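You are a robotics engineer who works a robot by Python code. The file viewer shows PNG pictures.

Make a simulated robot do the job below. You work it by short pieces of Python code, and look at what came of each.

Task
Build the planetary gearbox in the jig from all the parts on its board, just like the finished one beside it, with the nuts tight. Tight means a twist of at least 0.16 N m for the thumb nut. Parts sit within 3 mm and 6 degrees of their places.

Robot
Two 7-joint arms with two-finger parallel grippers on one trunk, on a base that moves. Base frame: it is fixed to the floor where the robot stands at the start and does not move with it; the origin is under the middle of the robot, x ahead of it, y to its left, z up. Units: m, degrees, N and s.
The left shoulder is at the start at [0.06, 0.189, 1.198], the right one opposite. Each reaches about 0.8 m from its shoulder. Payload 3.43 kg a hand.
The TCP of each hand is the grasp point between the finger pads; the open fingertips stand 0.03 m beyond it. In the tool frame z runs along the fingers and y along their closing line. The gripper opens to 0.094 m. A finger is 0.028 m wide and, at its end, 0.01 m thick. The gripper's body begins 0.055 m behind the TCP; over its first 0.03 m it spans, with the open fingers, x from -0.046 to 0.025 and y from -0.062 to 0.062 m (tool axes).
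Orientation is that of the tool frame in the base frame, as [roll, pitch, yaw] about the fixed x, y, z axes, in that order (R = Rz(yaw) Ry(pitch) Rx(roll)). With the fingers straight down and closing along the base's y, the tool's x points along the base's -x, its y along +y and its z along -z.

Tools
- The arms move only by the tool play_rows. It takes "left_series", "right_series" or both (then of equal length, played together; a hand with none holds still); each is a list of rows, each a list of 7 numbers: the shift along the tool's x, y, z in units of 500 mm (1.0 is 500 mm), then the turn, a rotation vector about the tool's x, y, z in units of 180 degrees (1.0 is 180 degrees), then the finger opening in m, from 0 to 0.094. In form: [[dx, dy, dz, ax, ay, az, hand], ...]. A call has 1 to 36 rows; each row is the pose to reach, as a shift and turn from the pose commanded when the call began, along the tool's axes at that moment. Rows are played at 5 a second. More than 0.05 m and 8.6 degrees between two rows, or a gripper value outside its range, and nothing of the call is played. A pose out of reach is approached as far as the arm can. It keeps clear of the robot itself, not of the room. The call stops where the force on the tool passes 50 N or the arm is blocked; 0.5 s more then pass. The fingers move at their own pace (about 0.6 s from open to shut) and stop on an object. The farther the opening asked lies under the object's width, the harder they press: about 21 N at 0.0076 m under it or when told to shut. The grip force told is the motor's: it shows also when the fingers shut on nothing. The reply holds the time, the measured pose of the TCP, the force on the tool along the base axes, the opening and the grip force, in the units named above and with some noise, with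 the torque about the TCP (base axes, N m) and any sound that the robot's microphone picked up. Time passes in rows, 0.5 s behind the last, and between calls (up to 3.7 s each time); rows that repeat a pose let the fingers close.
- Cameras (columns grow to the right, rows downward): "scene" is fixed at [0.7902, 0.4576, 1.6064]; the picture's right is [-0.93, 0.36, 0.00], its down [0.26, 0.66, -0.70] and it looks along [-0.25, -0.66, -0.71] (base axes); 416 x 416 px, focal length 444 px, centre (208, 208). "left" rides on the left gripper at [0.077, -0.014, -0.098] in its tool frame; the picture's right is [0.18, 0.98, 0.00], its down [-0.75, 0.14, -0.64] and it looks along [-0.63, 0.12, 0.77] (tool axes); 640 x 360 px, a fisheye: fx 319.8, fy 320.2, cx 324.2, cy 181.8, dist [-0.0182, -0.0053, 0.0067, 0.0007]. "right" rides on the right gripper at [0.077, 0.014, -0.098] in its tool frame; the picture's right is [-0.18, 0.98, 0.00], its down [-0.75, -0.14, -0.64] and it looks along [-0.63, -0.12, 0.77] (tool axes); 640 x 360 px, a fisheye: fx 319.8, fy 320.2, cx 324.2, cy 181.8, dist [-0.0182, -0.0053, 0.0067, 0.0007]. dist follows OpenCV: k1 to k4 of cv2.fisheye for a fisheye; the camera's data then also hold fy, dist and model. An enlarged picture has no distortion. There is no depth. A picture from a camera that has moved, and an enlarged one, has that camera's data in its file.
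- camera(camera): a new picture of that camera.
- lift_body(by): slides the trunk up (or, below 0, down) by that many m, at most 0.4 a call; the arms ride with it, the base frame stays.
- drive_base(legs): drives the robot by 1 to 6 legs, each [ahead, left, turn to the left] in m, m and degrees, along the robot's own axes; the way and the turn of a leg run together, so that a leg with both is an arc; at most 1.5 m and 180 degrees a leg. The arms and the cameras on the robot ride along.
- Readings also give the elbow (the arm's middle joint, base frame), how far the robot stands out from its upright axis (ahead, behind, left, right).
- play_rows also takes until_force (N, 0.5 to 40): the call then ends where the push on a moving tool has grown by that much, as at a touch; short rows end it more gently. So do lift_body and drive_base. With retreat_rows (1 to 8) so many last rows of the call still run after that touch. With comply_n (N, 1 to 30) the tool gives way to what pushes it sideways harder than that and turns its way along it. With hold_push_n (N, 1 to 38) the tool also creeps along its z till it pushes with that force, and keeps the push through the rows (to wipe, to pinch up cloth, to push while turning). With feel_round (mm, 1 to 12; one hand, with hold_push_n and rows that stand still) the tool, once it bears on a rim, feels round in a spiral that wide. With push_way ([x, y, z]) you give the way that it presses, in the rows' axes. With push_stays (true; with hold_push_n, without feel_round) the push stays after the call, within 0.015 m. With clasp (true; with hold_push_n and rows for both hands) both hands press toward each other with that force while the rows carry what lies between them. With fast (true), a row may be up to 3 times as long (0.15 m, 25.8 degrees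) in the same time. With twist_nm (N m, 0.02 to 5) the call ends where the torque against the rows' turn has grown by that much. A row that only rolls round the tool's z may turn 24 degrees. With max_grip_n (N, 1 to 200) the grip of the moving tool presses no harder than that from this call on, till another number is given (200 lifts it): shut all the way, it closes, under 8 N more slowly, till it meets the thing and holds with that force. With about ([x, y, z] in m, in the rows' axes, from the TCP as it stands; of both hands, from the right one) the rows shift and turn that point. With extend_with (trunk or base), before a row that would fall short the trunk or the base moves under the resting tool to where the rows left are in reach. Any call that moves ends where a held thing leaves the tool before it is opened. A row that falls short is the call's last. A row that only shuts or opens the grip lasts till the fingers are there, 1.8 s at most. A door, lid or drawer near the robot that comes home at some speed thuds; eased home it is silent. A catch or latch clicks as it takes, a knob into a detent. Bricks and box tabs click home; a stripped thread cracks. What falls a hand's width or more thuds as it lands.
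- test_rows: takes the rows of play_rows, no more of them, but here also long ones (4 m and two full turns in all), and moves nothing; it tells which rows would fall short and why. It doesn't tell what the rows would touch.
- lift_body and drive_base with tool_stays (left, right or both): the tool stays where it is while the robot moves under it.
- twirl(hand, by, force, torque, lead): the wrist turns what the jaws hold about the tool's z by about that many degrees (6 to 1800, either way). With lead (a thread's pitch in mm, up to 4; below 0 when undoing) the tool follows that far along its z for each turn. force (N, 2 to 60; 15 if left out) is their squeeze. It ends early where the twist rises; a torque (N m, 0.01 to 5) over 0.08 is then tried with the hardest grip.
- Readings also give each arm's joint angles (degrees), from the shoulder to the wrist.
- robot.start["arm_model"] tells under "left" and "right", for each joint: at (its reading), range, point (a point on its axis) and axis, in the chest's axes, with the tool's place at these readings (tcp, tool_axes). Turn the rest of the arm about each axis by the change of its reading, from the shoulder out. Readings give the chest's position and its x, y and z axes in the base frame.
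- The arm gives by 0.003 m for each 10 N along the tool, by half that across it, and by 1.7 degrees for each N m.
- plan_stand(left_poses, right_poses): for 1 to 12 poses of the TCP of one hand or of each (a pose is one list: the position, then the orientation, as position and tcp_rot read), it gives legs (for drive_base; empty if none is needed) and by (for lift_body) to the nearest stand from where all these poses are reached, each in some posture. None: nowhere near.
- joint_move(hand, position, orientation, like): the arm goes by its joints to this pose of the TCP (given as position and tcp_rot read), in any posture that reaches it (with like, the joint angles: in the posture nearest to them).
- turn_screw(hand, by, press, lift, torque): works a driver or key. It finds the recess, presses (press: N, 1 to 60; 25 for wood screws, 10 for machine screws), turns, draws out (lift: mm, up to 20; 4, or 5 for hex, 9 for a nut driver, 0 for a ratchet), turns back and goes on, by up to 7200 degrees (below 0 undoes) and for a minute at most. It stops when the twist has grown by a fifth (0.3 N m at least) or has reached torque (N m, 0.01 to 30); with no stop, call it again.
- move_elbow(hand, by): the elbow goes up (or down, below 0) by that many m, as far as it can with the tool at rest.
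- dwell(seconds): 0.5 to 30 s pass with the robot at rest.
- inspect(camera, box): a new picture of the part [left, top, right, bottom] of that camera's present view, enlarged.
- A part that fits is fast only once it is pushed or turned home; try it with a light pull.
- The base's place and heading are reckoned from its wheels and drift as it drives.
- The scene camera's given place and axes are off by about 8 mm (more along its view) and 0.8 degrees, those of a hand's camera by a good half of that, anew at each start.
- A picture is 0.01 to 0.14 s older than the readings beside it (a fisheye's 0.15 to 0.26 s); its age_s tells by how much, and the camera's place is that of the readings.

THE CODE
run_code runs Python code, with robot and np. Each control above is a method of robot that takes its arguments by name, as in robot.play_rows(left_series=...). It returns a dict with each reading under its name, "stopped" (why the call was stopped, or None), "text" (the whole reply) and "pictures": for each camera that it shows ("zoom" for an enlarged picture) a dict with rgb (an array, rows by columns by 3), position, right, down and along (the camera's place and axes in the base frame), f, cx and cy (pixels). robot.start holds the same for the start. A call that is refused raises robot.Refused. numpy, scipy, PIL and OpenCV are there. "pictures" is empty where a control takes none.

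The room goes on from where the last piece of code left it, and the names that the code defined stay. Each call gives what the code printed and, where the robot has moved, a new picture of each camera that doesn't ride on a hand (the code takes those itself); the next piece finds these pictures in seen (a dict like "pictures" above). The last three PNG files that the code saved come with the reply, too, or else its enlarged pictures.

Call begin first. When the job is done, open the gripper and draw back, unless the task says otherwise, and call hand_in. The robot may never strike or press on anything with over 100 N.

Request:
begin()

```text
The code runs in /workdir/runs/start0.
time: 0.0
left_position: [0.4256, 0.1494, 1.1634]
left_tcp_rot: [-180.0, 0.0, -179.9]
left_force: [0.1, -0.5, 0.0]
left_wrist_torque: [0.01, 0.0, -0.03]
left_gripper_width: 0.0939
left_finger_force: 0.1
left_joint angles: [-6.3, 24.4, -15.6, 116.1, 0.0, 55.0, 6.3]
left_elbow: [0.1823, 0.1769, 1.4947]
right_position: [0.317, -0.1515, 1.1382]
right_tcp_rot: [179.9, -0.2, -179.9]
right_force: [-0.1, 0.1, 0.2]
right_wrist_torque: [-0.01, 0.0, 0.01]
right_gripper_width: 0.0939
right_finger_force: 0.0
right_joint angles: [-8.6, -5.0, 12.4, 127.2, 0.0, 45.4, 8.6]
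right_elbow: [0.1001, -0.1855, 1.5095]
trunk travel left (down, up): [-0.77, 0.22]
robot x, y, heading: [0.0033, -0.0015, 0.1]
stands out: [0.471, 0.23, 0.261, 0.263]
chest position: [0.0007, 0.001, 1.1974]
chest axes: [[1.0, 0.0, -0.001], [0.0, 1.0, 0.0], [0.001, 0.0, 1.0]]
at 0 s; pictures: scene
```

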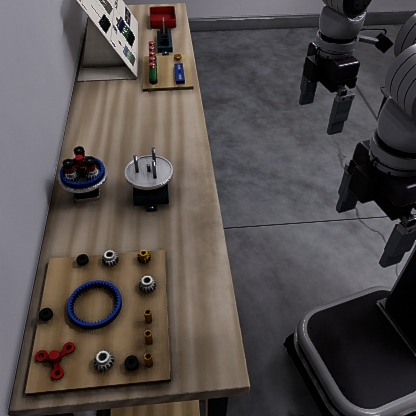

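```python
from PIL import Image
import json
def save(p,name):
    Image.fromarray(p['rgb']).save(name)
print({k:v for k,v in robot.start.items() if k not in ('pictures','text')})
r=robot.inspect(camera='scene',box=[20,235,190,405]); save(r['pictures']['zoom'],'a.png')
print({k:v for k,v in r['pictures']['zoom'].items() if k!='rgb'}, r['pictures']['zoom']['rgb'].shape)
r=robot.inspect(camera='scene',box=[50,120,180,230]); save(r['pictures']['zoom'],'b.png')
r=robot.inspect(camera='scene',box=[70,0,200,110]); save(r['pictures']['zoom'],'c.png')
```

```text
{'stopped': None, 'time': 0.0, 'left_position': [0.4256, 0.1494, 1.1634], 'left_tcp_rot': [-180.0, 0.0, -179.9], 'left_force': [0.1, -0.5, 0.0], 'left_wrist_torque': [0.01, 0.0, -0.03], 'left_gripper_width': 0.0939, 'left_finger_force': 0.1, 'left_joint angles': [-6.3, 24.4, -15.6, 116.1, 0.0, 55.0, 6.3], 'left_elbow': [0.1823, 0.1769, 1.4947], 'right_position': [0.317, -0.1515, 1.1382], 'right_tcp_rot': [179.9, -0.2, -179.9], 'right_force': [-0.1, 0.1, 0.2], 'right_wrist_torque': [-0.01, 0.0, 0.01], 'right_gripper_width': 0.0939, 'right_finger_force': 0.0, 'right_joint angles': [-8.6, -5.0, 12.4, 127.2, 0.0, 45.4, 8.6], 'right_elbow': [0.1001, -0.1855, 1.5095], 'trunk travel left (down, up)': [-0.77, 0.22], 'robot x, y, heading': [0.0033, -0.0015, 0.1], 'stands out': [0.471, 0.23, 0.261, 0.263], 'chest position': [0.0007, 0.001, 1.1974], 'chest axes': [[1.0, 0.0, -0.001], [0.0, 1.0, 0.0], [0.001, 0.0, 1.0]], 'arm_model': {'left': {'at': [-6.28, 24.39, -15.62, 116.13, -0.01, 55.01, 6.28], 'range': [[-129.0, 129.0], [-18.0, 155.0], [-26.0, 95.0], [2.0, 147.0], [-164.0, 164.0], [-115.0, 55.0], [-172.0, 172.0]], 'point': [[0.0589, 0.1889, -0.0995], [0.0588, 0.1889, 0.0005], [0.1238, 0.1817, 0.1451], [0.1818, 0.1753, 0.2968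], [0.2721, 0.1654, 0.2758], [0.4221, 0.1489, 0.1707], [0.4223, 0.1489, 0.1007]], 'axis': [[-0.001, 0.0, 1.0], [0.1094, 0.994, 0.0001], [0.1094, 0.994, 0.0001], [0.1094, 0.994, 0.0001], [-0.8158, 0.0897, 0.5714], [0.1094, 0.994, 0.0002], [-0.0025, 0.0001, 1.0]], 'slides': [False, False, False, False, False, False, False], 'tcp': [0.4226, 0.1489, -0.0343], 'tool_axes': [[-1.0, 0.0, -0.0025], [0.0, 1.0, -0.0001], [0.0025, -0.0001, -1.0]]}, 'right': {'at': [-8.62, -4.98, 12.45, 127.16, -0.01, 45.39, 8.62], 'range': [[-129.0, 129.0], [-18.0, 155.0], [-26.0, 95.0], [2.0, 147.0], [-164.0, 164.0], [-115.0, 55.0], [-172.0, 172.0]], 'point': [[0.0589, -0.1888, -0.0995], [0.0588, -0.1888, 0.0005], [0.045, -0.1909, 0.1586], [0.0992, -0.1826, 0.3116], [0.1842, -0.1697, 0.2756], [0.3138, -0.1501, 0.1465], [0.3139, -0.1501, 0.0765]], 'axis': [[0.001, 0.0, -1.0], [-0.1498, 0.9887, -0.0002], [-0.1498, 0.9887, -0.0002], [-0.1498, 0.9887, -0.0002], [0.7044, 0.1066, -0.7017], [-0.1499, 0.9887, -0.0003], [0.0008, -0.0001, -1.0]], 'slides': [False, False, False, False, False, False, False], 'tcp': [0.314, -0.1501, -0.0585], 'tool_axes': [[-1.0, -0.0001, -0.0008], [-0.0001, 1.0, -0.0001], [0.0008, -0.0001, -1.0]]}}}
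{'position': array([0.7902, 0.4576, 1.6064]), 'right': array([-0.9321,  0.3622,  0.    ]), 'down': array([ 0.2577,  0.6631, -0.7028]), 'along': array([-0.2546, -0.655 , -0.7114]), 'f': 1085.7, 'cx': 460.0, 'cy': -66.1, 'age_s': 0.032} (416, 416, 3)
at 0 s; pictures: a.png, b.png, c.png
```

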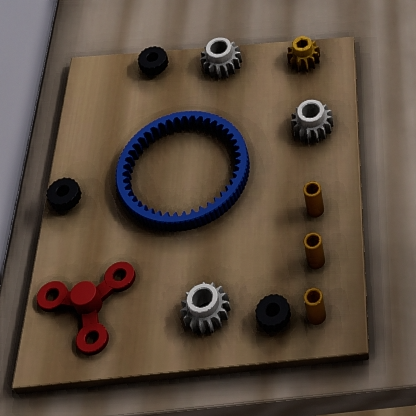

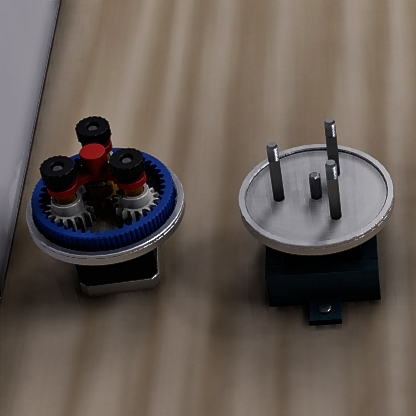

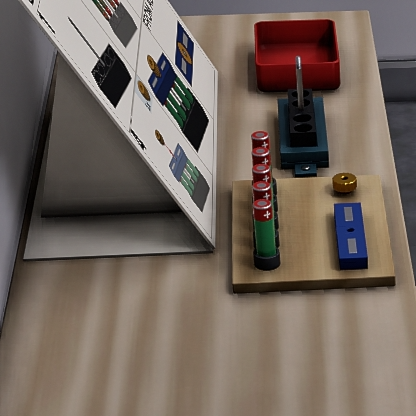

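```python
rl=robot.camera(camera='left'); rr=robot.camera(camera='right')
save(rl['pictures']['left'],'a.png'); save(rr['pictures']['right'],'b.png')
for p in (rl['pictures']['left'],rr['pictures']['right']):
    print({k:v for k,v in p.items() if k!='rgb'})
print(rl['text'])
```

```text
{'position': array([0.3474, 0.1347, 1.2605]), 'right': array([-0.1835,  0.983 ,  0.0011]), 'down': array([0.7547, 0.1402, 0.6409]), 'along': array([ 0.6299,  0.1184, -0.7676]), 'f': 319.8, 'cx': 324.2, 'cy': 181.8, 'fy': 320.2, 'dist': array([-0.0182, -0.0053,  0.0067,  0.0007]), 'model': 'fisheye', 'age_s': 0.193}
{'position': array([ 0.239 , -0.1355,  1.2373]), 'right': array([ 0.1838,  0.9829, -0.002 ]), 'down': array([ 0.7551, -0.1399,  0.6406]), 'along': array([ 0.6293, -0.1192, -0.768 ]), 'f': 319.8, 'cx': 324.2, 'cy': 181.8, 'fy': 320.2, 'dist': array([-0.0182, -0.0053,  0.0067,  0.0007]), 'model': 'fisheye', 'age_s': 0.229}
taken
at 0 s; pictures: a.png, b.png
```

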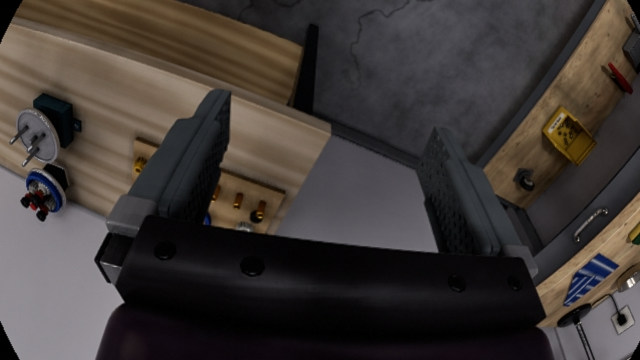

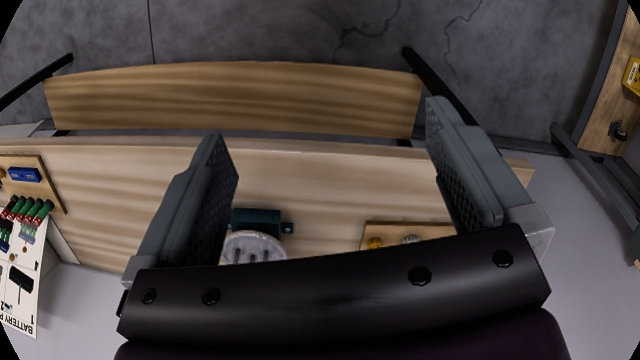

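```python
import cv2
from scipy.spatial.transform import Rotation as Ro
np.set_printoptions(precision=4,suppress=True,linewidth=150)
def ray(p,u,v):
    if p.get('model')=='fisheye':
        x=(u-p['cx'])/p['f']; y=(v-p['cy'])/p['fy']
        td=np.hypot(x,y); k=p['dist']; t=td
        for _ in range(20):
            t=td/(1+k[0]*t**2+k[1]*t**4+k[2]*t**6+k[3]*t**8)
        s=np.sin(t)/max(td,1e-9)
        d=p['right']*x*s+p['down']*y*s+p['along']*np.cos(t)
    else:
        d=p['right']*(u-p['cx'])/p['f']+p['down']*(v-p['cy'])/p.get('fy',p['f'])+p['along']
    return np.array(p['position']),d/np.linalg.norm(d)
def proj(p,X):
    X=np.atleast_2d(X)-p['position']
    x=X@p['right'];y=X@p['down'];z=X@p['along']
    if p.get('model')=='fisheye':
        r=np.hypot(x,y); t=np.arctan2(r,z); k=p['dist']
        td=t*(1+k[0]*t**2+k[1]*t**4+k[2]*t**6+k[3]*t**8)
        s=td/np.maximum(r,1e-12)
        return np.stack([p['cx']+p['f']*x*s,p['cy']+p['fy']*y*s],1)
    return np.stack([p['cx']+p['f']*x/z,p['cy']+p.get('fy',p['f'])*y/z],1)
def onz(p,u,v,z):
    o,d=ray(p,u,v); return o+d*(z-o[2])/d[2]
def tri(obs):
    A=np.zeros((3,3));b=np.zeros(3);rs=[]
    for p,u,v in obs:
        o,d=ray(p,u,v);M=np.eye(3)-np.outer(d,d);A+=M;b+=M@o;rs.append((M,o))
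    X=np.linalg.solve(A,b)
    return X,[round(float(np.linalg.norm(M@(X-o)))*1000,1) for M,o in rs]
S0=robot.start['pictures']['scene'];L0=rl['pictures']['left'];R0=rr['pictures']['right']
print('sun',tri([(S0,144,254),(L0,140,164),(R0,375,242)]))
print('board corner',tri([(S0,164,250),(L0,135,138),(R0,366,221)]))
print('board corner2',tri([(S0,170,380),(L0,286,192)]))
print('table corner',tri([(S0,249,388),(L0,331,125),(R0,534,162)]))
print('jig',tri([(S0,149,171),(L0,38,135),(R0,252,252)]))
print('model',tri([(S0,79,161),(L0,33,204)]))
```

```text
sun (array([ 0.6985, -0.1321,  0.8676]), [10.1, 8.2, 4.4])
board corner (array([ 0.6541, -0.1419,  0.8525]), [7.9, 7.5, 3.2])
board corner2 (array([0.7297, 0.1316, 0.8432]), [6.8, 6.8])
table corner (array([0.5978, 0.1888, 0.8264]), [10.3, 8.4, 5.2])
jig (array([ 0.6288, -0.3344,  0.9137]), [8.5, 9.6, 3.4])
model (array([ 0.7795, -0.4019,  0.9427]), [3.7, 3.7])
at 0 s; pictures: none, as the robot has not moved
```

```python
th=np.radians(-15.5); Wv=np.array([np.cos(th),np.sin(th),0]);Uv=np.array([-np.sin(th),np.cos(th),0])
px={'nutA':(82,260),'planetA':(110,257),'sun':(144,255),'planetB':(147,283),'sl1':(147,315),'sl2':(148,337),'sl3':(148,359),'nutB':(131,362),'planetC':(103,359),'carrier':(54,357),'nutC':(46,314),'ring':(95,303)}
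rough={}
for k,(u,v) in px.items():
    X=onz(S0,u,v,0.862);rough[k]=X;print(k,X,round(X@Wv,3),round(X@Uv,3))
for n,(u,v,z) in {'tfront0':(249,388,.83),'tfront1':(187,5,.83),'tback':(10,413,.83),'base1':(286,343,.03),'base2':(296,330,.2),'base3':(330,400,.2),'base4':(320,303,.2)}.items():
    X=onz(S0,u,v,z);print(n,X,round(X@Wv,3),round(X@Uv,3))
r=robot.inspect(camera='scene',box=[216,216,416,416]); save(r['pictures']['zoom'],'a.png')
print('shelf corner',tri([(L0,289,105),(R0,416,138)]),tri([(L0,303,46),(R0,421,73)]))
print('leg foot',tri([(L0,314,26),(R0,407,48)]))
```

```text
nutA [ 0.828  -0.1802  0.862 ] 0.846 0.048
planetA [ 0.7711 -0.1668  0.862 ] 0.788 0.045
sun [ 0.7022 -0.1458  0.862 ] 0.716 0.047
planetB [ 0.7159 -0.0739  0.862 ] 0.71 0.12
sl1 [ 0.7359 -0.0029  0.862 ] 0.71 0.194
sl2 [0.7466 0.0421 0.862 ] 0.708 0.24
sl3 [0.7582 0.083  0.862 ] 0.708 0.283
nutB [0.7876 0.0776 0.862 ] 0.738 0.285
planetC [0.8322 0.0543 0.862 ] 0.787 0.275
carrier [0.9123 0.0191 0.862 ] 0.874 0.262
nutC [ 0.9149 -0.0748  0.862 ] 0.902 0.172
ring [ 0.823  -0.0652  0.862 ] 0.81 0.157
tfront0 [0.6062 0.1829 0.83  ] 0.535 0.338
tfront1 [ 0.1362 -1.4851  0.83  ] 0.528 -1.395
tback [1.0003 0.0752 0.83  ] 0.944 0.34
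base1 [ 0.2108 -0.2061  0.03  ] 0.258 -0.142
base2 [ 0.2171 -0.1656  0.2   ] 0.253 -0.102
base3 [0.2371 0.0858 0.2   ] 0.206 0.146
base4 [ 0.0808 -0.2304  0.2   ] 0.139 -0.2
shelf corner (array([0.8722, 0.0938, 0.2594]), [22.5, 22.5]) (array([0.6416, 0.1178, 0.2428]), [5.9, 5.9])
leg foot (array([ 0.6359,  0.1407, -0.0517]), [11.7, 11.7])
at 0 s; pictures: a.png
```

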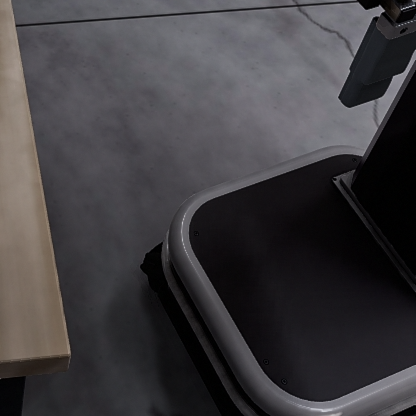

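```python
r=robot.drive_base(legs=[[0,0,-15.5],[0.27,-0.02,0]])
print(r['text'])
rl=robot.camera(camera='left'); rr=robot.camera(camera='right')
save(rl['pictures']['left'],'a.png'); save(rr['pictures']['right'],'b.png')
```

```text
time: 3.3
left_position: [0.7063, -0.0656, 1.1627]
left_tcp_rot: [-180.0, -0.1, 164.5]
left_force: [-0.2, 0.8, -0.4]
left_wrist_torque: [0.01, 0.02, 0.03]
left_gripper_width: 0.0939
left_finger_force: 0.1
left_joint angles: [-6.3, 24.5, -15.6, 116.0, 0.0, 55.1, 6.3]
left_elbow: [0.4805, 0.0262, 1.4938]
right_position: [0.5209, -0.3241, 1.1379]
right_tcp_rot: [179.9, -0.2, 164.5]
right_force: [-0.3, -0.7, 0.2]
right_wrist_torque: [0.02, 0.04, 0.05]
right_gripper_width: 0.0939
right_finger_force: 0.1
right_joint angles: [-8.6, -4.9, 12.4, 127.1, 0.0, 45.5, 8.6]
right_elbow: [0.3011, -0.2948, 1.512]
trunk travel left (down, up): [-0.77, 0.22]
robot x, y, heading: [0.2531, -0.0945, -15.4]
stands out: [0.472, 0.263, 0.262, 0.266]
chest position: [0.2567, -0.0958, 1.1988]
chest axes: [[0.9634, -0.268, -0.002], [0.268, 0.9634, 0.0], [0.0019, -0.0005, 1.0]]
at 3 s; pictures: scene, a.png, b.png
```

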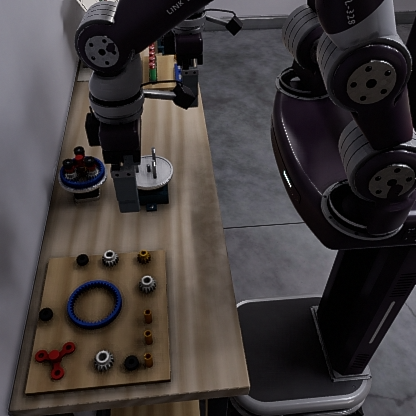

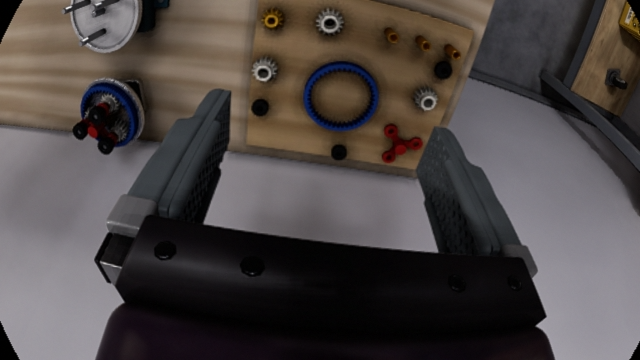

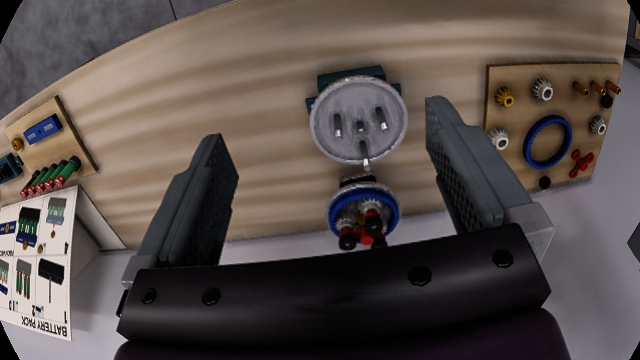

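```python
def zoom(cam,box,name=None):
    p=robot.inspect(camera=cam,box=[int(round(b)) for b in box])['pictures']['zoom']
    if name: save(p,name)
    return p
Z1=zoom('right',[300,60,420,180],'a.png')
Z2=zoom('left',[60,65,160,165],'b.png')
Z3=zoom('left',[240,0,480,180],'c.png')
for p in (Z1,Z2,Z3): print({k:v for k,v in p.items() if k!='rgb'},p['rgb'].shape)
```

```text
{'position': array([ 0.4509, -0.2896,  1.2359]), 'right': array([ 0.4405,  0.8977, -0.0028]), 'down': array([ 0.6903, -0.3368,  0.6403]), 'along': array([ 0.5739, -0.2841, -0.7681]), 'f': 1562.1, 'cx': 126.8, 'cy': 648.9, 'age_s': 0.232} (640, 640, 3)
{'position': array([ 0.6264, -0.0586,  1.2598]), 'right': array([0.0849, 0.9964, 0.0013]), 'down': array([ 0.7649, -0.066 ,  0.6408]), 'along': array([ 0.6386, -0.0534, -0.7677]), 'f': 1023.9, 'cx': 1221.3, 'cy': 619.2, 'age_s': 0.195} (640, 640, 3)
{'position': array([ 0.6264, -0.0586,  1.2598]), 'right': array([0.0849, 0.9964, 0.0013]), 'down': array([ 0.7649, -0.066 ,  0.6408]), 'along': array([ 0.6386, -0.0534, -0.7677]), 'f': 694.7, 'cx': 213.0, 'cy': 570.4, 'age_s': 0.195} (640, 640, 3)
at 3 s; pictures: a.png, b.png, c.png
```

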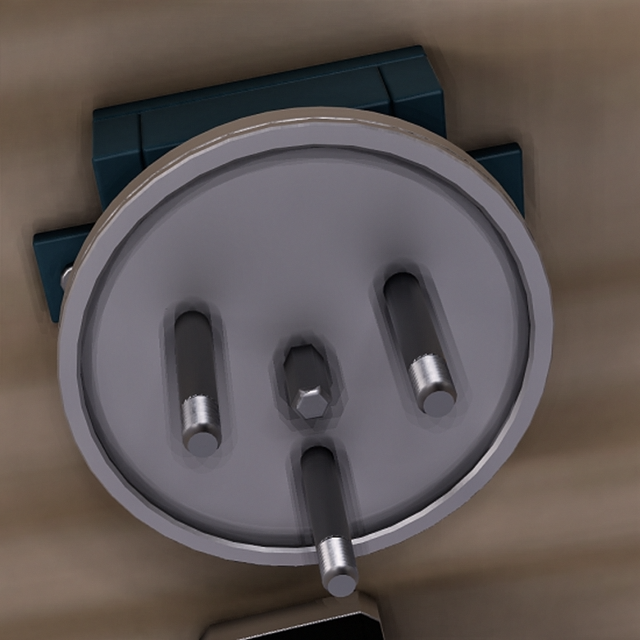

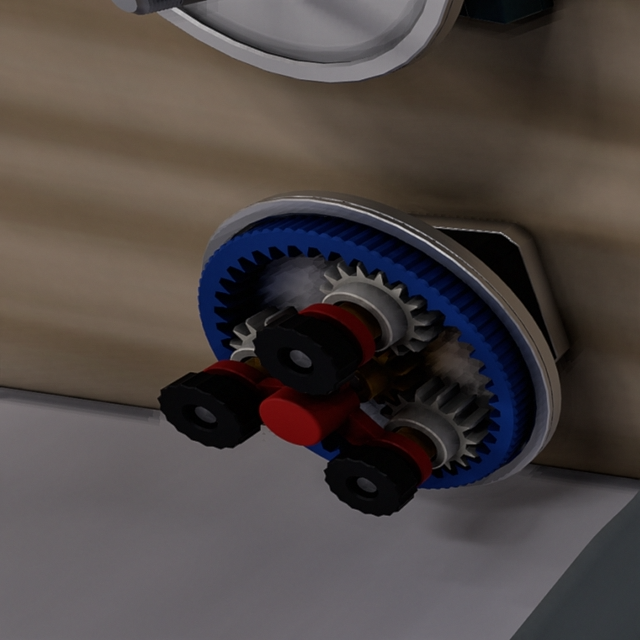

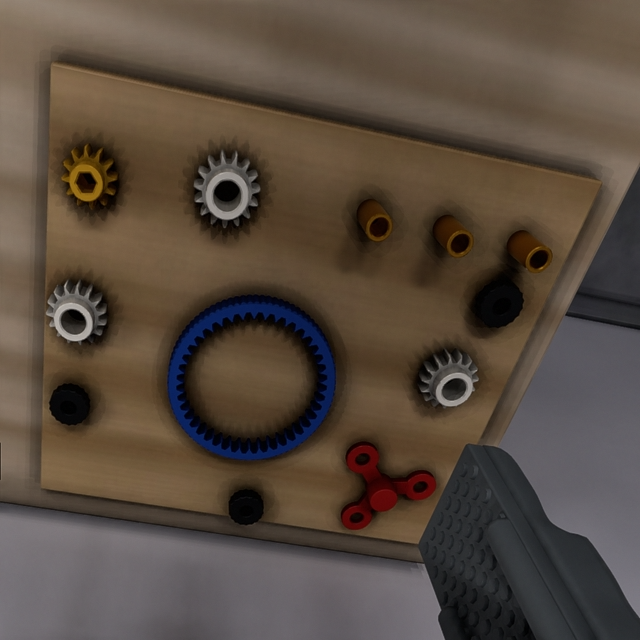

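```python
import time
def WU(w,u,z): return Wv*w+Uv*u+np.array([0,0,z])
def wu(X): X=np.asarray(X); return np.array([X@Wv,X@Uv,X[2]])
def Rd(psi=0,tilt=0,roll=0):
    # fingers down, turned psi about vertical from default; tilt about tool y, roll about tool x
    return (Ro.from_euler('z',164.5+psi,degrees=True)*Ro.from_euler('x',180,degrees=True)*Ro.from_euler('y',tilt,degrees=True)*Ro.from_euler('x',roll,degrees=True))
def pose(r,h): return np.array(r[h+'_position']),Ro.from_euler('xyz',r[h+'_tcp_rot'],degrees=True)
ps=[];t0=time.time()
for i in range(8):
    r=robot.dwell(seconds=0.5); ps.append(r['left_position']+r['left_tcp_rot']+r['left_force'] if isinstance(r['left_position'],list) else np.r_[r['left_position'],r['left_tcp_rot'],r['left_force']])
print(np.array(ps),time.time()-t0)
t0=time.time()
for i in range(5):
    p=robot.camera(camera='left')['pictures']['left'];print(p['position'],p['right'],p['along'])
print(time.time()-t0)
print(r.keys())
```

```text
[[   0.7046   -0.065     1.1623 -180.        0.      164.5      -0.3       0.5      -0.6   ]
 [   0.7044   -0.0649    1.1624 -180.        0.      164.5       1.1       0.1      -0.7   ]
 [   0.7044   -0.0649    1.1624 -180.        0.      164.5       0.3       0.2      -0.8   ]
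 [   0.7044   -0.0649    1.1624 -180.        0.      164.5      -0.3      -0.2      -0.4   ]
 [   0.7044   -0.0649    1.1624 -180.        0.      164.5      -0.3      -0.7       0.8   ]
 [   0.7044   -0.0649    1.1624 -180.        0.      164.5       0.4       0.1      -0.6   ]
 [   0.7044   -0.0649    1.1624 -180.        0.      164.5      -0.6       0.       -0.5   ]
 [   0.7044   -0.0649    1.1624 -180.        0.      164.5       0.3      -0.5      -0.1   ]] 3.3381619453430176
[ 0.6258 -0.057   1.2599] [ 0.0865  0.9963 -0.0013] [ 0.6398 -0.0565 -0.7664]
[ 0.6258 -0.057   1.2599] [ 0.0865  0.9963 -0.0013] [ 0.6398 -0.0565 -0.7664]
[ 0.6258 -0.057   1.2599] [ 0.0865  0.9963 -0.0013] [ 0.6398 -0.0565 -0.7664]
[ 0.6258 -0.057   1.2599] [ 0.0865  0.9963 -0.0013] [ 0.6398 -0.0565 -0.7664]
[ 0.6258 -0.057   1.2599] [ 0.0865  0.9963 -0.0013] [ 0.6398 -0.0565 -0.7664]
4.633517026901245
dict_keys(['stopped', 'text', 'time', 'left_position', 'left_tcp_rot', 'left_force', 'left_mean force', 'left_wrist_torque', 'left_gripper_width', 'left_finger_force', 'left_joint angles', 'left_elbow', 'right_position', 'right_tcp_rot', 'right_force', 'right_mean force', 'right_wrist_torque', 'right_gripper_width', 'right_finger_force', 'right_joint angles', 'right_elbow', 'trunk travel left (down, up)', 'robot x, y, heading', 'stands out', 'chest position', 'chest axes', 'pictures'])
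at 7 s; pictures: scene
```

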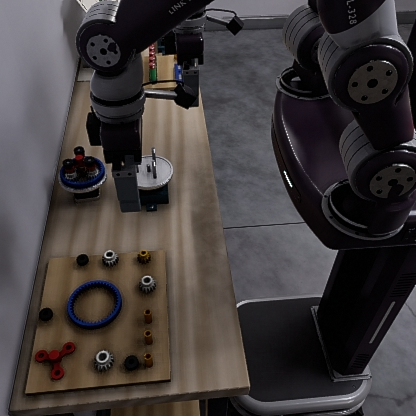

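```python
last=r
CMD={h:pose(r,h) for h in ('left','right')}
OPEN={'left':0.094,'right':0.094}
def mkrows(h,wps,step=0.04,astep=7.5,hold=0):
    # wps: list of (pos,Rot,opening); rows relative to CMD
    p0,R0=CMD[h]; rows=[]; pp,Rp=p0,R0
    for (p,R,g) in wps:
        dv=(Rp.inv()*R).as_rotvec()
        n=int(max(1,np.ceil(np.linalg.norm(p-pp)/step-1e-9),np.ceil(np.degrees(np.linalg.norm(dv))/astep-1e-9)))
        for i in range(1,n+1):
            pi=pp+(p-pp)*i/n; Ri=Rp*Ro.from_rotvec(dv*i/n)
            rows.append(list(R0.inv().apply(pi-p0)/0.5)+list((R0.inv()*Ri).as_rotvec()/np.pi)+[float(g)])
        pp,Rp=p,R
    rows+= [rows[-1]]*hold
    return [[float(x) for x in q] for q in rows]
def brief(r,h):
    p,R=pose(r,h)
    e=(R*Rd().inv()).as_rotvec(degrees=True)
    F=r.get(h+'_mean force',r[h+'_force'])
    return f"{h} t={r['time']} wuz={wu(p)} rot={np.round(wu(e),2)} F={np.round(wu(F),1)} T={np.round(wu(r[h+'_wrist_torque']),2)} g={r[h+'_gripper_width']} gf={r[h+'_finger_force']} stop={r['stopped']}"
def test(h,p,R):
    p0,R0=CMD[h]
    row=[float(x) for x in list(R0.inv().apply(p-p0)/0.5)+list((R0.inv()*R).as_rotvec()/np.pi)+[0.05]]
    return robot.test_rows(**{h+'_series':[row]})['text']
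print(brief(r,'left'),'\n',brief(r,'right'),wu(r['chest position']))
for n,(w,u,z,psi) in {'nutC':(.90,.172,.875,0),'carrier':(.874,.262,.885,0),'nutA':(.846,.048,.875,0),'sl3':(.71,.283,.88,0),'jig':(.696,-.152,.93,0),'jigH':(.696,-.152,1.03,0),'jig-60':(.696,-.152,.95,-60),'jig+60':(.696,-.152,.95,60)}.items():
    print(n,test('left',WU(w,u,z),Rd(psi)))
```

```text
left t=7.4 wuz=[0.6961 0.1257 1.1624] rot=[-0.  0. -0.] F=[-0.   0.  -0.2] T=[-0.01 -0.    0.  ] g=0.0939 gf=0.0 stop=None 
 right t=7.4 wuz=[ 0.5877 -0.1741  1.1381] rot=[ 0.1  0.1 -0. ] F=[ 0.2 -0.4  0.3] T=[0.03 0.01 0.01] g=0.0939 gf=0.1 stop=None [ 0.2722 -0.023   1.197 ]
nutC left hand would fall short: row 1 (row 1: joint 6 at its end (1 is at the shoulder); short by 0.008 m and 0.0 degrees; no clear posture reaches the last pose from here; it does with the base 0.1 m ahead and 0.0 to the left; it does with the tool turned by [7.0, -13.0, 0.0] degrees about the base axes; with extend_with the robot looks for a place from which the rows are in reach)
carrier every row is in reach
nutA every row is in reach
sl3 every row is in reach
jig left hand would fall short: row 1 (row 1: the arm would meet the other arm; short by 0.008 m and 0.0 degrees; the last pose is in reach with the trunk moved by -0.05 m; with extend_with the robot looks for a place from which the rows are in reach)
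jigH every row is in reach
jig-60 left hand would fall short: row 1 (row 1: the arm would meet the other arm; short by 0.008 m and 1.0 degrees; the last pose is in reach with the trunk moved by -0.05 m; with extend_with the robot looks for a place from which the rows are in reach)
jig+60 left hand would fall short: row 1 (row 1: the arm would meet the other arm; short by 0.008 m and 1.0 degrees; the last pose is in reach with the trunk moved by -0.05 m; with extend_with the robot looks for a place from which the rows are in reach)
at 7 s; pictures: scene
```

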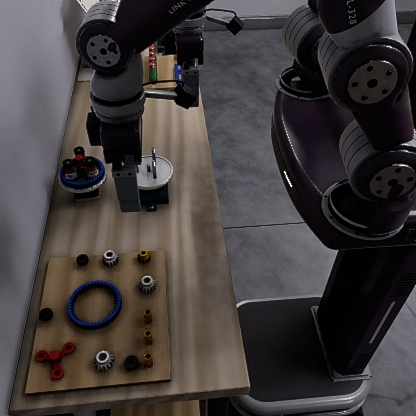

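```python
print([wu(onz(R0,u,v,0.243)) for u,v in [(44,77),(421,73),(230,60)]])
def play(h,wps,step=0.04,astep=7.5,hold=0,verbose=True,**kw):
    global last
    rows=mkrows(h,wps,step,astep,hold)
    assert len(rows)<=36,len(rows)
    r=robot.play_rows(**{h+'_series':rows},**kw); last=r
    OPEN[h]=wps[-1][2]
    if r['stopped'] is None and not kw.get('hold_push_n') and not kw.get('comply_n'):
        CMD[h]=(np.array(wps[-1][0]),wps[-1][1])
    else: CMD[h]=pose(r,h)
    if verbose: print(brief(r,h))
    return r
def go(h,p,R=None,g=None,**kw):
    return play(h,[(np.array(p),CMD[h][1] if R is None else R,OPEN[h] if g is None else g)],**kw)
r=go('right',WU(0.56,-0.40,1.14),Rd(0))
print(r['text'])
r=robot.drive_base(legs=[[0.03,0,0]]);print(r['text'])
r=robot.dwell(seconds=1)
CMD={h:pose(r,h) for h in ('left','right')}
print(brief(r,'left'),'\n',brief(r,'right'),wu(r['chest position']))
for n,(w,u,z,psi) in {'nutC':(.90,.172,.875,0),'nutCH':(.90,.172,.93,0),'carrier':(.874,.262,.885,0),'nutA':(.846,.048,.875,0),'sl3':(.71,.283,.88,0),'jig':(.696,-.152,.93,0),'jigH':(.696,-.152,1.03,0),'jig-60':(.696,-.152,.95,-60),'jig+60':(.696,-.152,.95,60)}.items():
    print(n,test('left',WU(w,u,z),Rd(psi)))
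```

```text
[array([ 0.6131, -1.2504,  0.243 ]), array([0.5929, 0.2844, 0.243 ]), array([ 0.6018, -0.3502,  0.243 ])]
right t=9.5 wuz=[ 0.5595 -0.3994  1.1409] rot=[ 0.1  0.1 -0. ] F=[-0.9  0.4 -0.2] T=[ 0.01  0.01 -0.01] g=0.0939 gf=0.0 stop=None
time: 9.5
left_position: [0.7055, -0.0655, 1.1624]
left_tcp_rot: [-180.0, 0.0, 164.5]
left_force: [0.3, 0.5, 0.0]
left_wrist_torque: [-0.02, -0.01, 0.02]
left_gripper_width: 0.0939
left_finger_force: 0.0
left_joint angles: [-6.3, 24.4, -15.6, 116.1, 0.0, 55.1, 6.3]
left_elbow: [0.478, 0.0262, 1.4927]
right_position: [0.4324, -0.5344, 1.1409]
right_tcp_rot: [179.9, -0.1, 164.5]
right_force: [-0.8, 0.6, -0.2]
right_wrist_torque: [0.01, 0.01, -0.01]
right_gripper_width: 0.0939
right_finger_force: 0.0
right_joint angles: [39.4, 0.8, 12.2, 119.4, -0.1, 47.6, -39.4]
right_elbow: [0.3048, -0.3494, 1.5053]
right joints allow a turn about the tool's z of: [210.0, -130.0]
trunk travel left (down, up): [-0.77, 0.22]
robot x, y, heading: [0.2531, -0.0945, -15.4]
stands out: [0.471, 0.263, 0.262, 0.439]
chest position: [0.2563, -0.0949, 1.1985]
chest axes: [[0.9634, -0.2681, -0.001], [0.2681, 0.9634, 0.0006], [0.0008, -0.0009, 1.0]]
time: 10.9
left_position: [0.7354, -0.0745, 1.1614]
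left_tcp_rot: [-180.0, -0.1, 164.5]
left_force: [0.5, 0.8, -0.4]
left_wrist_torque: [-0.02, 0.01, -0.01]
left_gripper_width: 0.0939
left_finger_force: 0.2
left_joint angles: [-6.3, 24.5, -15.6, 116.1, 0.0, 55.1, 6.3]
left_elbow: [0.5091, 0.0154, 1.4934]
right_position: [0.4637, -0.5422, 1.1407]
right_tcp_rot: [179.9, -0.2, 164.5]
right_force: [0.6, -0.3, -0.6]
right_wrist_torque: [-0.02, 0.01, 0.02]
right_gripper_width: 0.0939
right_finger_force: 0.0
right_joint angles: [39.3, 0.7, 12.2, 119.5, -0.1, 47.7, -39.3]
right_elbow: [0.3324, -0.3588, 1.5064]
trunk travel left (down, up): [-0.77, 0.22]
robot x, y, heading: [0.2828, -0.1049, -15.3]
stands out: [0.473, 0.26, 0.262, 0.438]
chest position: [0.2878, -0.1045, 1.1982]
chest axes: [[0.9634, -0.2681, -0.0027], [0.2681, 0.9634, 0.0006], [0.0024, -0.0013, 1.0]]
left t=11.9 wuz=[0.7265 0.1248 1.1633] rot=[-0.   0.  -0.1] F=[0.2 0.2 0.2] T=[ 0.02  0.01 -0.01] g=0.0939 gf=0.1 stop=None 
 right t=11.9 wuz=[ 0.5884 -0.3981  1.143 ] rot=[ 0.1  0.1 -0. ] F=[ 0.2 -0.2 -0.2] T=[ 0.   -0.01 -0.03] g=0.0939 gf=0.1 stop=None [ 0.3035 -0.0232  1.1985]
nutC every row is in reach
nutCH every row is in reach
carrier every row is in reach
nutA every row is in reach
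sl3 every row is in reach
jig every row is in reach
jigH every row is in reach
jig-60 every row is in reach
jig+60 every row is in reach
at 12 s; pictures: scene
```

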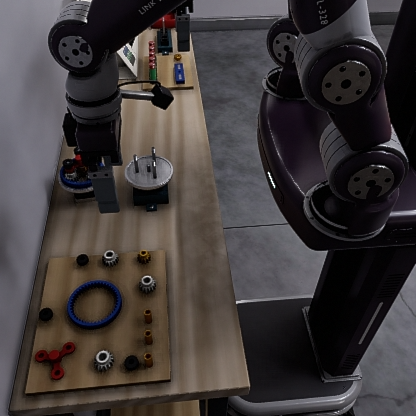

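```python
r=go('left',WU(0.68,-0.15,1.07),Rd(0),hold=2)
def cam(h): return robot.camera(camera=h)['pictures'][h]
def zat(h,p,X,half,name=None):
    # zoom about 3D point X with half size in px of full picture p
    u,v=proj(p,X)[0]; H,W=p['rgb'].shape[:2]
    u=np.clip(u,half,W-half); v=np.clip(v,half,H-half)
    return zoom(h,[u-half,v-half,u+half,v+half],name)
p=cam('left');save(p,'a.png')
z=zat('left',p,WU(.696,-.152,.92),90,'b.png')
z=zat('left',p,WU(.86,-.177,.93),60,'c.png')
```

```text
left t=14.8 wuz=[ 0.6805 -0.1478  1.0696] rot=[-0.   0.  -0.1] F=[-0.3 -0.3 -0. ] T=[-0.    0.01  0.01] g=0.0939 gf=0.0 stop=None
at 15 s; pictures: scene, a.png, b.png, c.png
```

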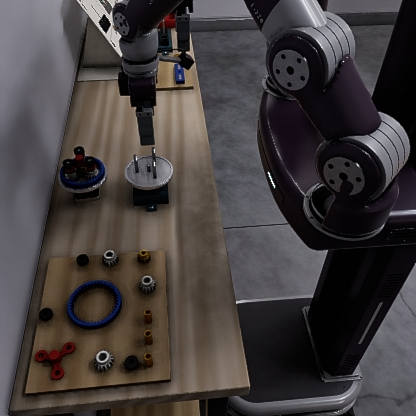

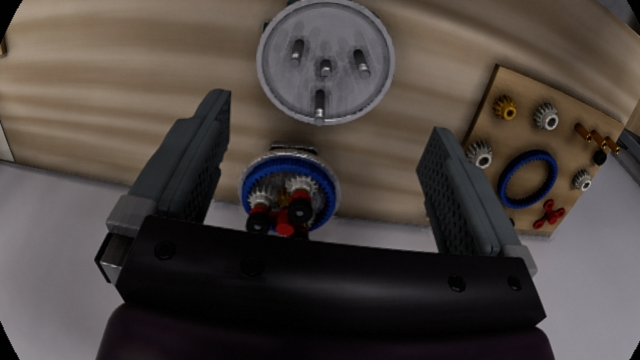

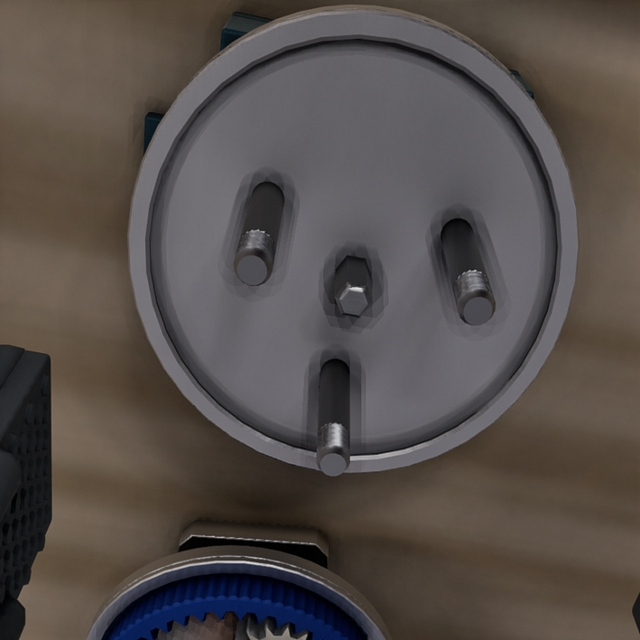

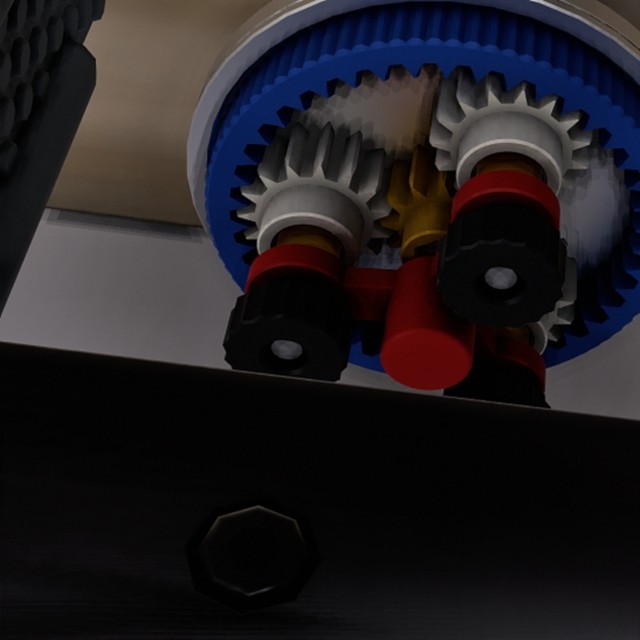

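```python
print(r['text'])
JIG=WU(.696,-.152,.925)
VIEWS=[]
def jview(h,half=None,X=None,tag=None):
    X=JIG if X is None else X
    p=cam(h); d=np.linalg.norm(X-p['position'])
    half=half or int(min(175,320*0.075/d))
    z=zat(h,p,X,half)
    v=dict(h=h,full=p,z=z,cmd=CMD[h],meas=pose(last,h),tag=tag); VIEWS.append(v); return v
def sheet(ims,name,cols=3,size=420):
    rows=(len(ims)+cols-1)//cols
    S=np.zeros((rows*size,cols*size,3),np.uint8)
    for i,im in enumerate(ims):
        s=size/max(im.shape[:2]); t=cv2.resize(im,None,fx=s,fy=s,interpolation=cv2.INTER_AREA)
        S[i//cols*size:i//cols*size+t.shape[0],i%cols*size:i%cols*size+t.shape[1]]=t[:size,:size]
    Image.fromarray(S).save(name)
def viewpose(X,psi,back,z,tilt=0,side=0):
    R=Rd(psi); p=X+R.apply([back,side,0]); p[2]=z
    return p,Rd(psi,tilt)
for psi,back,z in [(0,.04,1.07),(0,.03,1.03),(-45,.03,1.04),(-90,.04,1.06),(-45,.06,1.10),(0,.06,1.12),(45,.03,1.04),(90,.04,1.06),(45,.06,1.10)]:
    pp,R=viewpose(JIG,psi,back,z)
    r=go('left',pp,R,hold=3); print('   cmd',wu(pp), [l for l in r['text'].split('\n') if 'allow' in l or 'short' in l])
    jview('left')
sheet([v['z']['rgb'] for v in VIEWS],'a.png')
```

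```text
time: 14.8
left_position: [0.6162, -0.3243, 1.0696]
left_tcp_rot: [-180.0, 0.0, 164.4]
left_force: [0.2, -0.2, 1.0]
left_mean force: [-0.36, -0.17, -0.01]
left_wrist_torque: [0.0, 0.01, 0.01]
left_gripper_width: 0.0939
left_finger_force: 0.0
left_joint angles: [-44.6, 42.4, -10.0, 99.7, 0.0, 47.8, 44.6]
left_elbow: [0.5016, -0.1272, 1.4321]
right_position: [0.4605, -0.5413, 1.1429]
right_tcp_rot: [179.9, -0.1, 164.5]
right_force: [-0.2, 0.1, 0.3]
right_mean force: [-0.31, -0.1, 0.03]
right_wrist_torque: [0.02, -0.01, 0.02]
right_gripper_width: 0.0939
right_finger_force: 0.2
right_joint angles: [39.3, 0.6, 12.2, 119.6, -0.1, 47.7, -39.2]
right_elbow: [0.3312, -0.3585, 1.5017]
left joints allow a turn about the tool's z of: [210.0, -120.0]
trunk travel left (down, up): [-0.77, 0.22]
robot x, y, heading: [0.2826, -0.1049, -15.4]
stands out: [0.432, 0.26, 0.28, 0.439]
chest position: [0.2848, -0.1046, 1.1979]
chest axes: [[0.9634, -0.2681, -0.001], [0.2681, 0.9634, 0.0013], [0.0006, -0.0015, 1.0]]
left t=15.7 wuz=[ 0.6556 -0.1507  1.0687] rot=[ 0.1 -0.  -0.1] F=[-0.5  0.1  0.2] T=[-0.01  0.01  0.03] g=0.0939 gf=0.0 stop=None
   cmd [ 0.656 -0.152  1.07 ] ["left joints allow a turn about the tool's z of: [220.0, -120.0]"]
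left t=16.8 wuz=[ 0.6652 -0.1499  1.031 ] rot=[ 0.1 -0.  -0.1] F=[ 0.5 -0.5 -0.2] T=[-0.01 -0.01  0.  ] g=0.0939 gf=0.1 stop=None
   cmd [ 0.666 -0.152  1.03 ] ["left joints allow a turn about the tool's z of: [220.0, -120.0]"]
left t=18.7 wuz=[ 0.6743 -0.1294  1.04  ] rot=[ -0.03   0.46 -45.1 ] F=[-0.1  0.3 -0.1] T=[0.01 0.03 0.01] g=0.0939 gf=0.1 stop=None
   cmd [ 0.6748 -0.1308  1.04  ] ["left joints allow a turn about the tool's z of: [170.0, -170.0]"]
left t=20.6 wuz=[ 0.6965 -0.1113  1.06  ] rot=[  0.08   0.08 -89.9 ] F=[0.2 0.2 0.1] T=[-0.02  0.    0.01] g=0.0939 gf=0.1 stop=None
   cmd [ 0.696 -0.112  1.06 ] ["left joints allow a turn about the tool's z of: [120.0, -220.0]"]
left t=22.5 wuz=[ 0.6524 -0.1088  1.1003] rot=[ -0.08  -0.19 -45.3 ] F=[-0.5 -0.2  0.3] T=[-0.01  0.01 -0.01] g=0.0939 gf=0.1 stop=None
   cmd [ 0.6536 -0.1096  1.1   ] ["left joints allow a turn about the tool's z of: [170.0, -170.0]"]
left t=24.4 wuz=[ 0.6353 -0.151   1.1199] rot=[0.3 0.2 0.2] F=[-0.1  0.   0.3] T=[-0.02 -0.05 -0.01] g=0.0939 gf=0.1 stop=None
   cmd [ 0.636 -0.152  1.12 ] ["left joints allow a turn about the tool's z of: [220.0, -120.0]"]
left t=26.5 wuz=[ 0.6739 -0.173   1.0405] rot=[ 0.12 -0.28 45.2 ] F=[ 0.5 -0.1 -0. ] T=[ 0.01 -0.02  0.03] g=0.0939 gf=0.1 stop=None
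   cmd [ 0.6748 -0.1732  1.04  ] ["left joints allow a turn about the tool's z of: [260.0, -80.0]"]
left t=28.4 wuz=[ 0.6968 -0.1907  1.0584] rot=[ 0.39 -0.08 89.9 ] F=[ 0.  -0.2  0.4] T=[-0.01  0.04  0.03] g=0.0939 gf=0.0 stop=None
   cmd [ 0.696 -0.192  1.06 ] ["left joints allow a turn about the tool's z of: [310.0, -30.0]"]
left t=30.3 wuz=[ 0.6539 -0.1942  1.1   ] rot=[-0.  -0.  44.9] F=[-0.1 -0.1  0.1] T=[ 0.05 -0.01  0.02] g=0.0939 gf=0.1 stop=None
   cmd [ 0.6536 -0.1944  1.1   ] ["left joints allow a turn about the tool's z of: [260.0, -70.0]"]
at 30 s; pictures: scene, a.png
```

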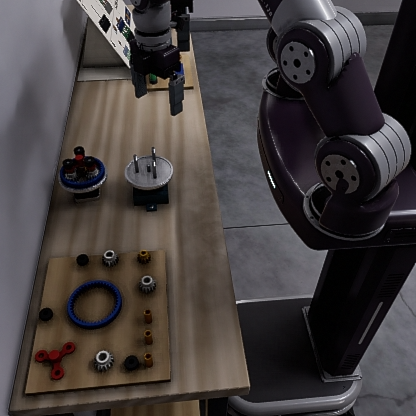

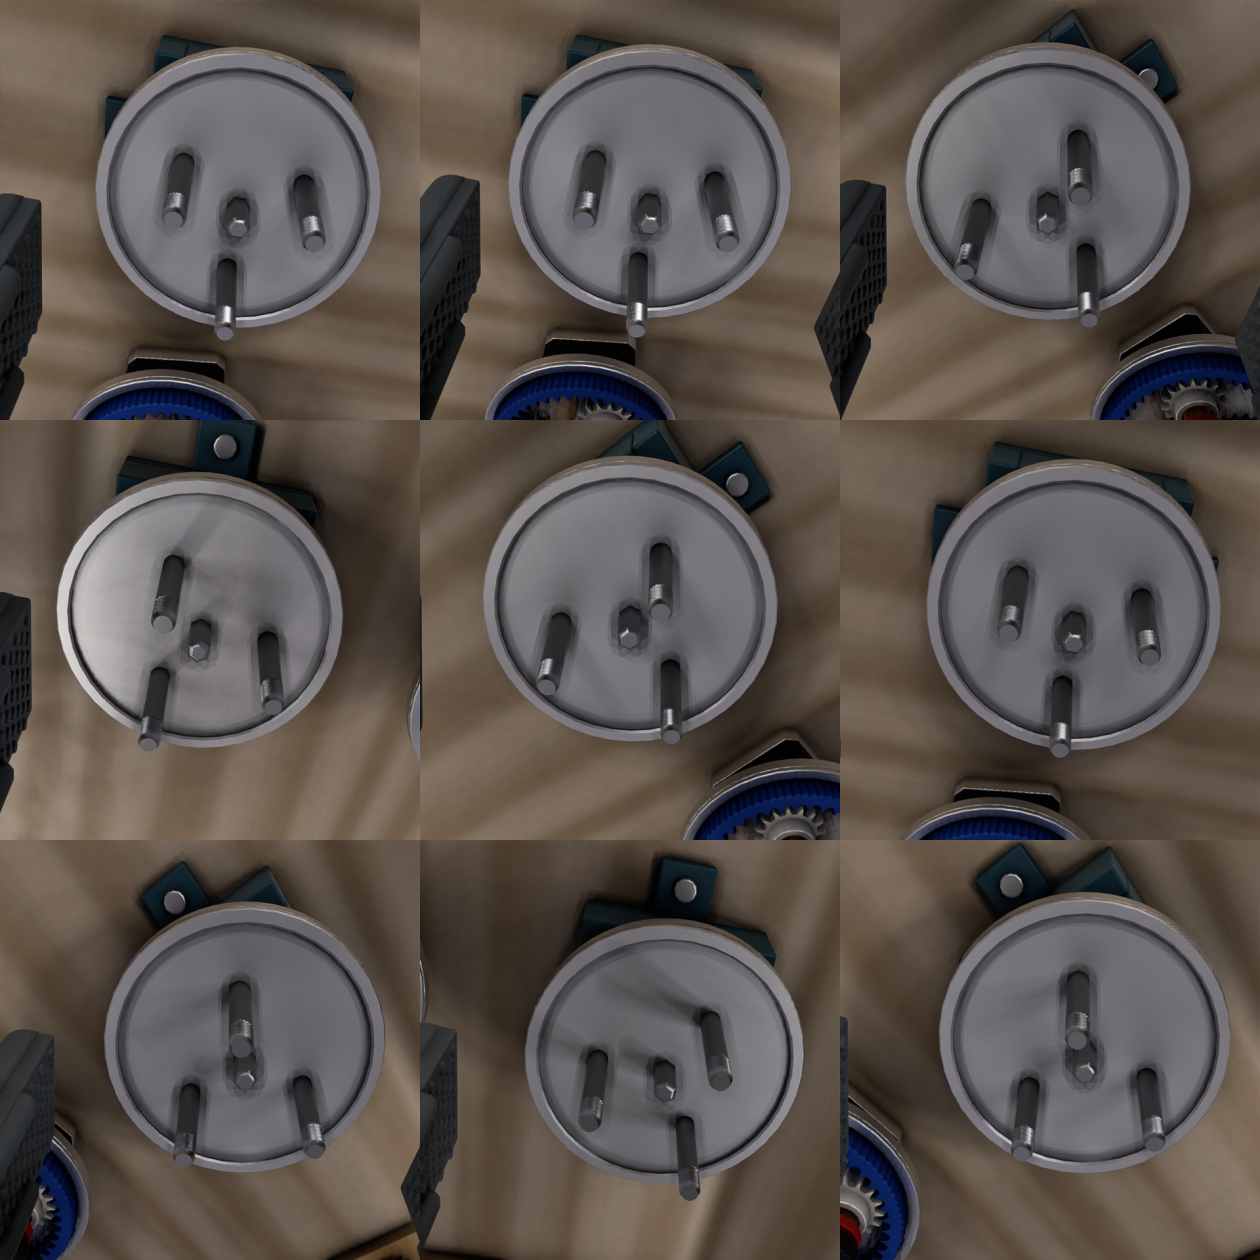

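```python
from scipy.optimize import least_squares
from scipy.ndimage import map_coordinates, gaussian_filter
cl=[[(224,332),(173,217),(315,241),(238,221)],[(637,329),(583,216),(728,241),(650,219)],[(1088,320),(965,271),(1079,187),(1046,222)],
[(273,706),(149,744),(162,621),(198,650)],[(671,737),(547,687),(660,605),(628,637)],[(1061,750),(1008,632),(1149,656),(1073,639)],
[(183,1158),(241,1047),(315,1151),(246,1079)],[(590,1122),(721,1080),(689,1193),(666,1091)],[(1023,1152),(1076,1037),(1154,1142),(1085,1073)]]
for i,v in enumerate(VIEWS):
    v['cl']=np.array([((a-i%3*420)*640/420,(b-i//3*420)*640/420) for a,b in cl[i]])
P0=[]
for k in range(4):
    X,e=tri([(v['z'],*v['cl'][k]) for v in VIEWS]);P0.append(X);print(wu(X),e)
def rect(p,X,half,n=200,psi=None):
    # top-down view on the plane z=X[2]; picture up = +w, picture right = -u
    g=(np.arange(n)-(n-1)/2)*2*half/n
    A,B=np.meshgrid(g,g)
    P=X[None,:]-A.reshape(-1,1)*Uv-B.reshape(-1,1)*Wv
    q=proj(p,P).astype(np.float32)-PIXOFF
    return cv2.remap(p['rgb'],q[:,0].reshape(n,n),q[:,1].reshape(n,n),cv2.INTER_CUBIC)
PIXOFF=0.5
def samp(p,P,ch=None):
    if 'g' not in p: p['g']=gaussian_filter(p['rgb'].astype(np.float32),(0.7,0.7,0))
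    q=proj(p,P.reshape(-1,3))-PIXOFF
    out=np.stack([map_coordinates(p['g'][:,:,c],[q[:,1],q[:,0]],order=1,mode='nearest') for c in range(3)],-1)
    return out.reshape(P.shape[:-1]+(3,))
ims=[]
for v in VIEWS:
    for k in range(4):
        ims.append(rect(v['z'],onz(v['z'],*v['cl'][k],P0[k][2]),0.007,140))
sheet(ims,'a.png',cols=8,size=140)
```

```text
[ 0.7135 -0.1473  0.966 ] [2.5, 0.5, 1.8, 3.6, 1.4, 2.0, 1.5, 4.4, 2.6]
[ 0.6729 -0.1714  0.9652] [2.9, 0.8, 1.8, 4.0, 1.6, 1.7, 1.9, 4.4, 2.5]
[ 0.6722 -0.1234  0.965 ] [2.7, 0.1, 0.4, 3.8, 0.3, 1.4, 1.4, 3.5, 2.1]
[ 0.6857 -0.1474  0.934 ] [2.4, 1.0, 1.9, 4.1, 1.4, 1.2, 1.6, 4.1, 1.2]
at 30 s; pictures: a.png
```

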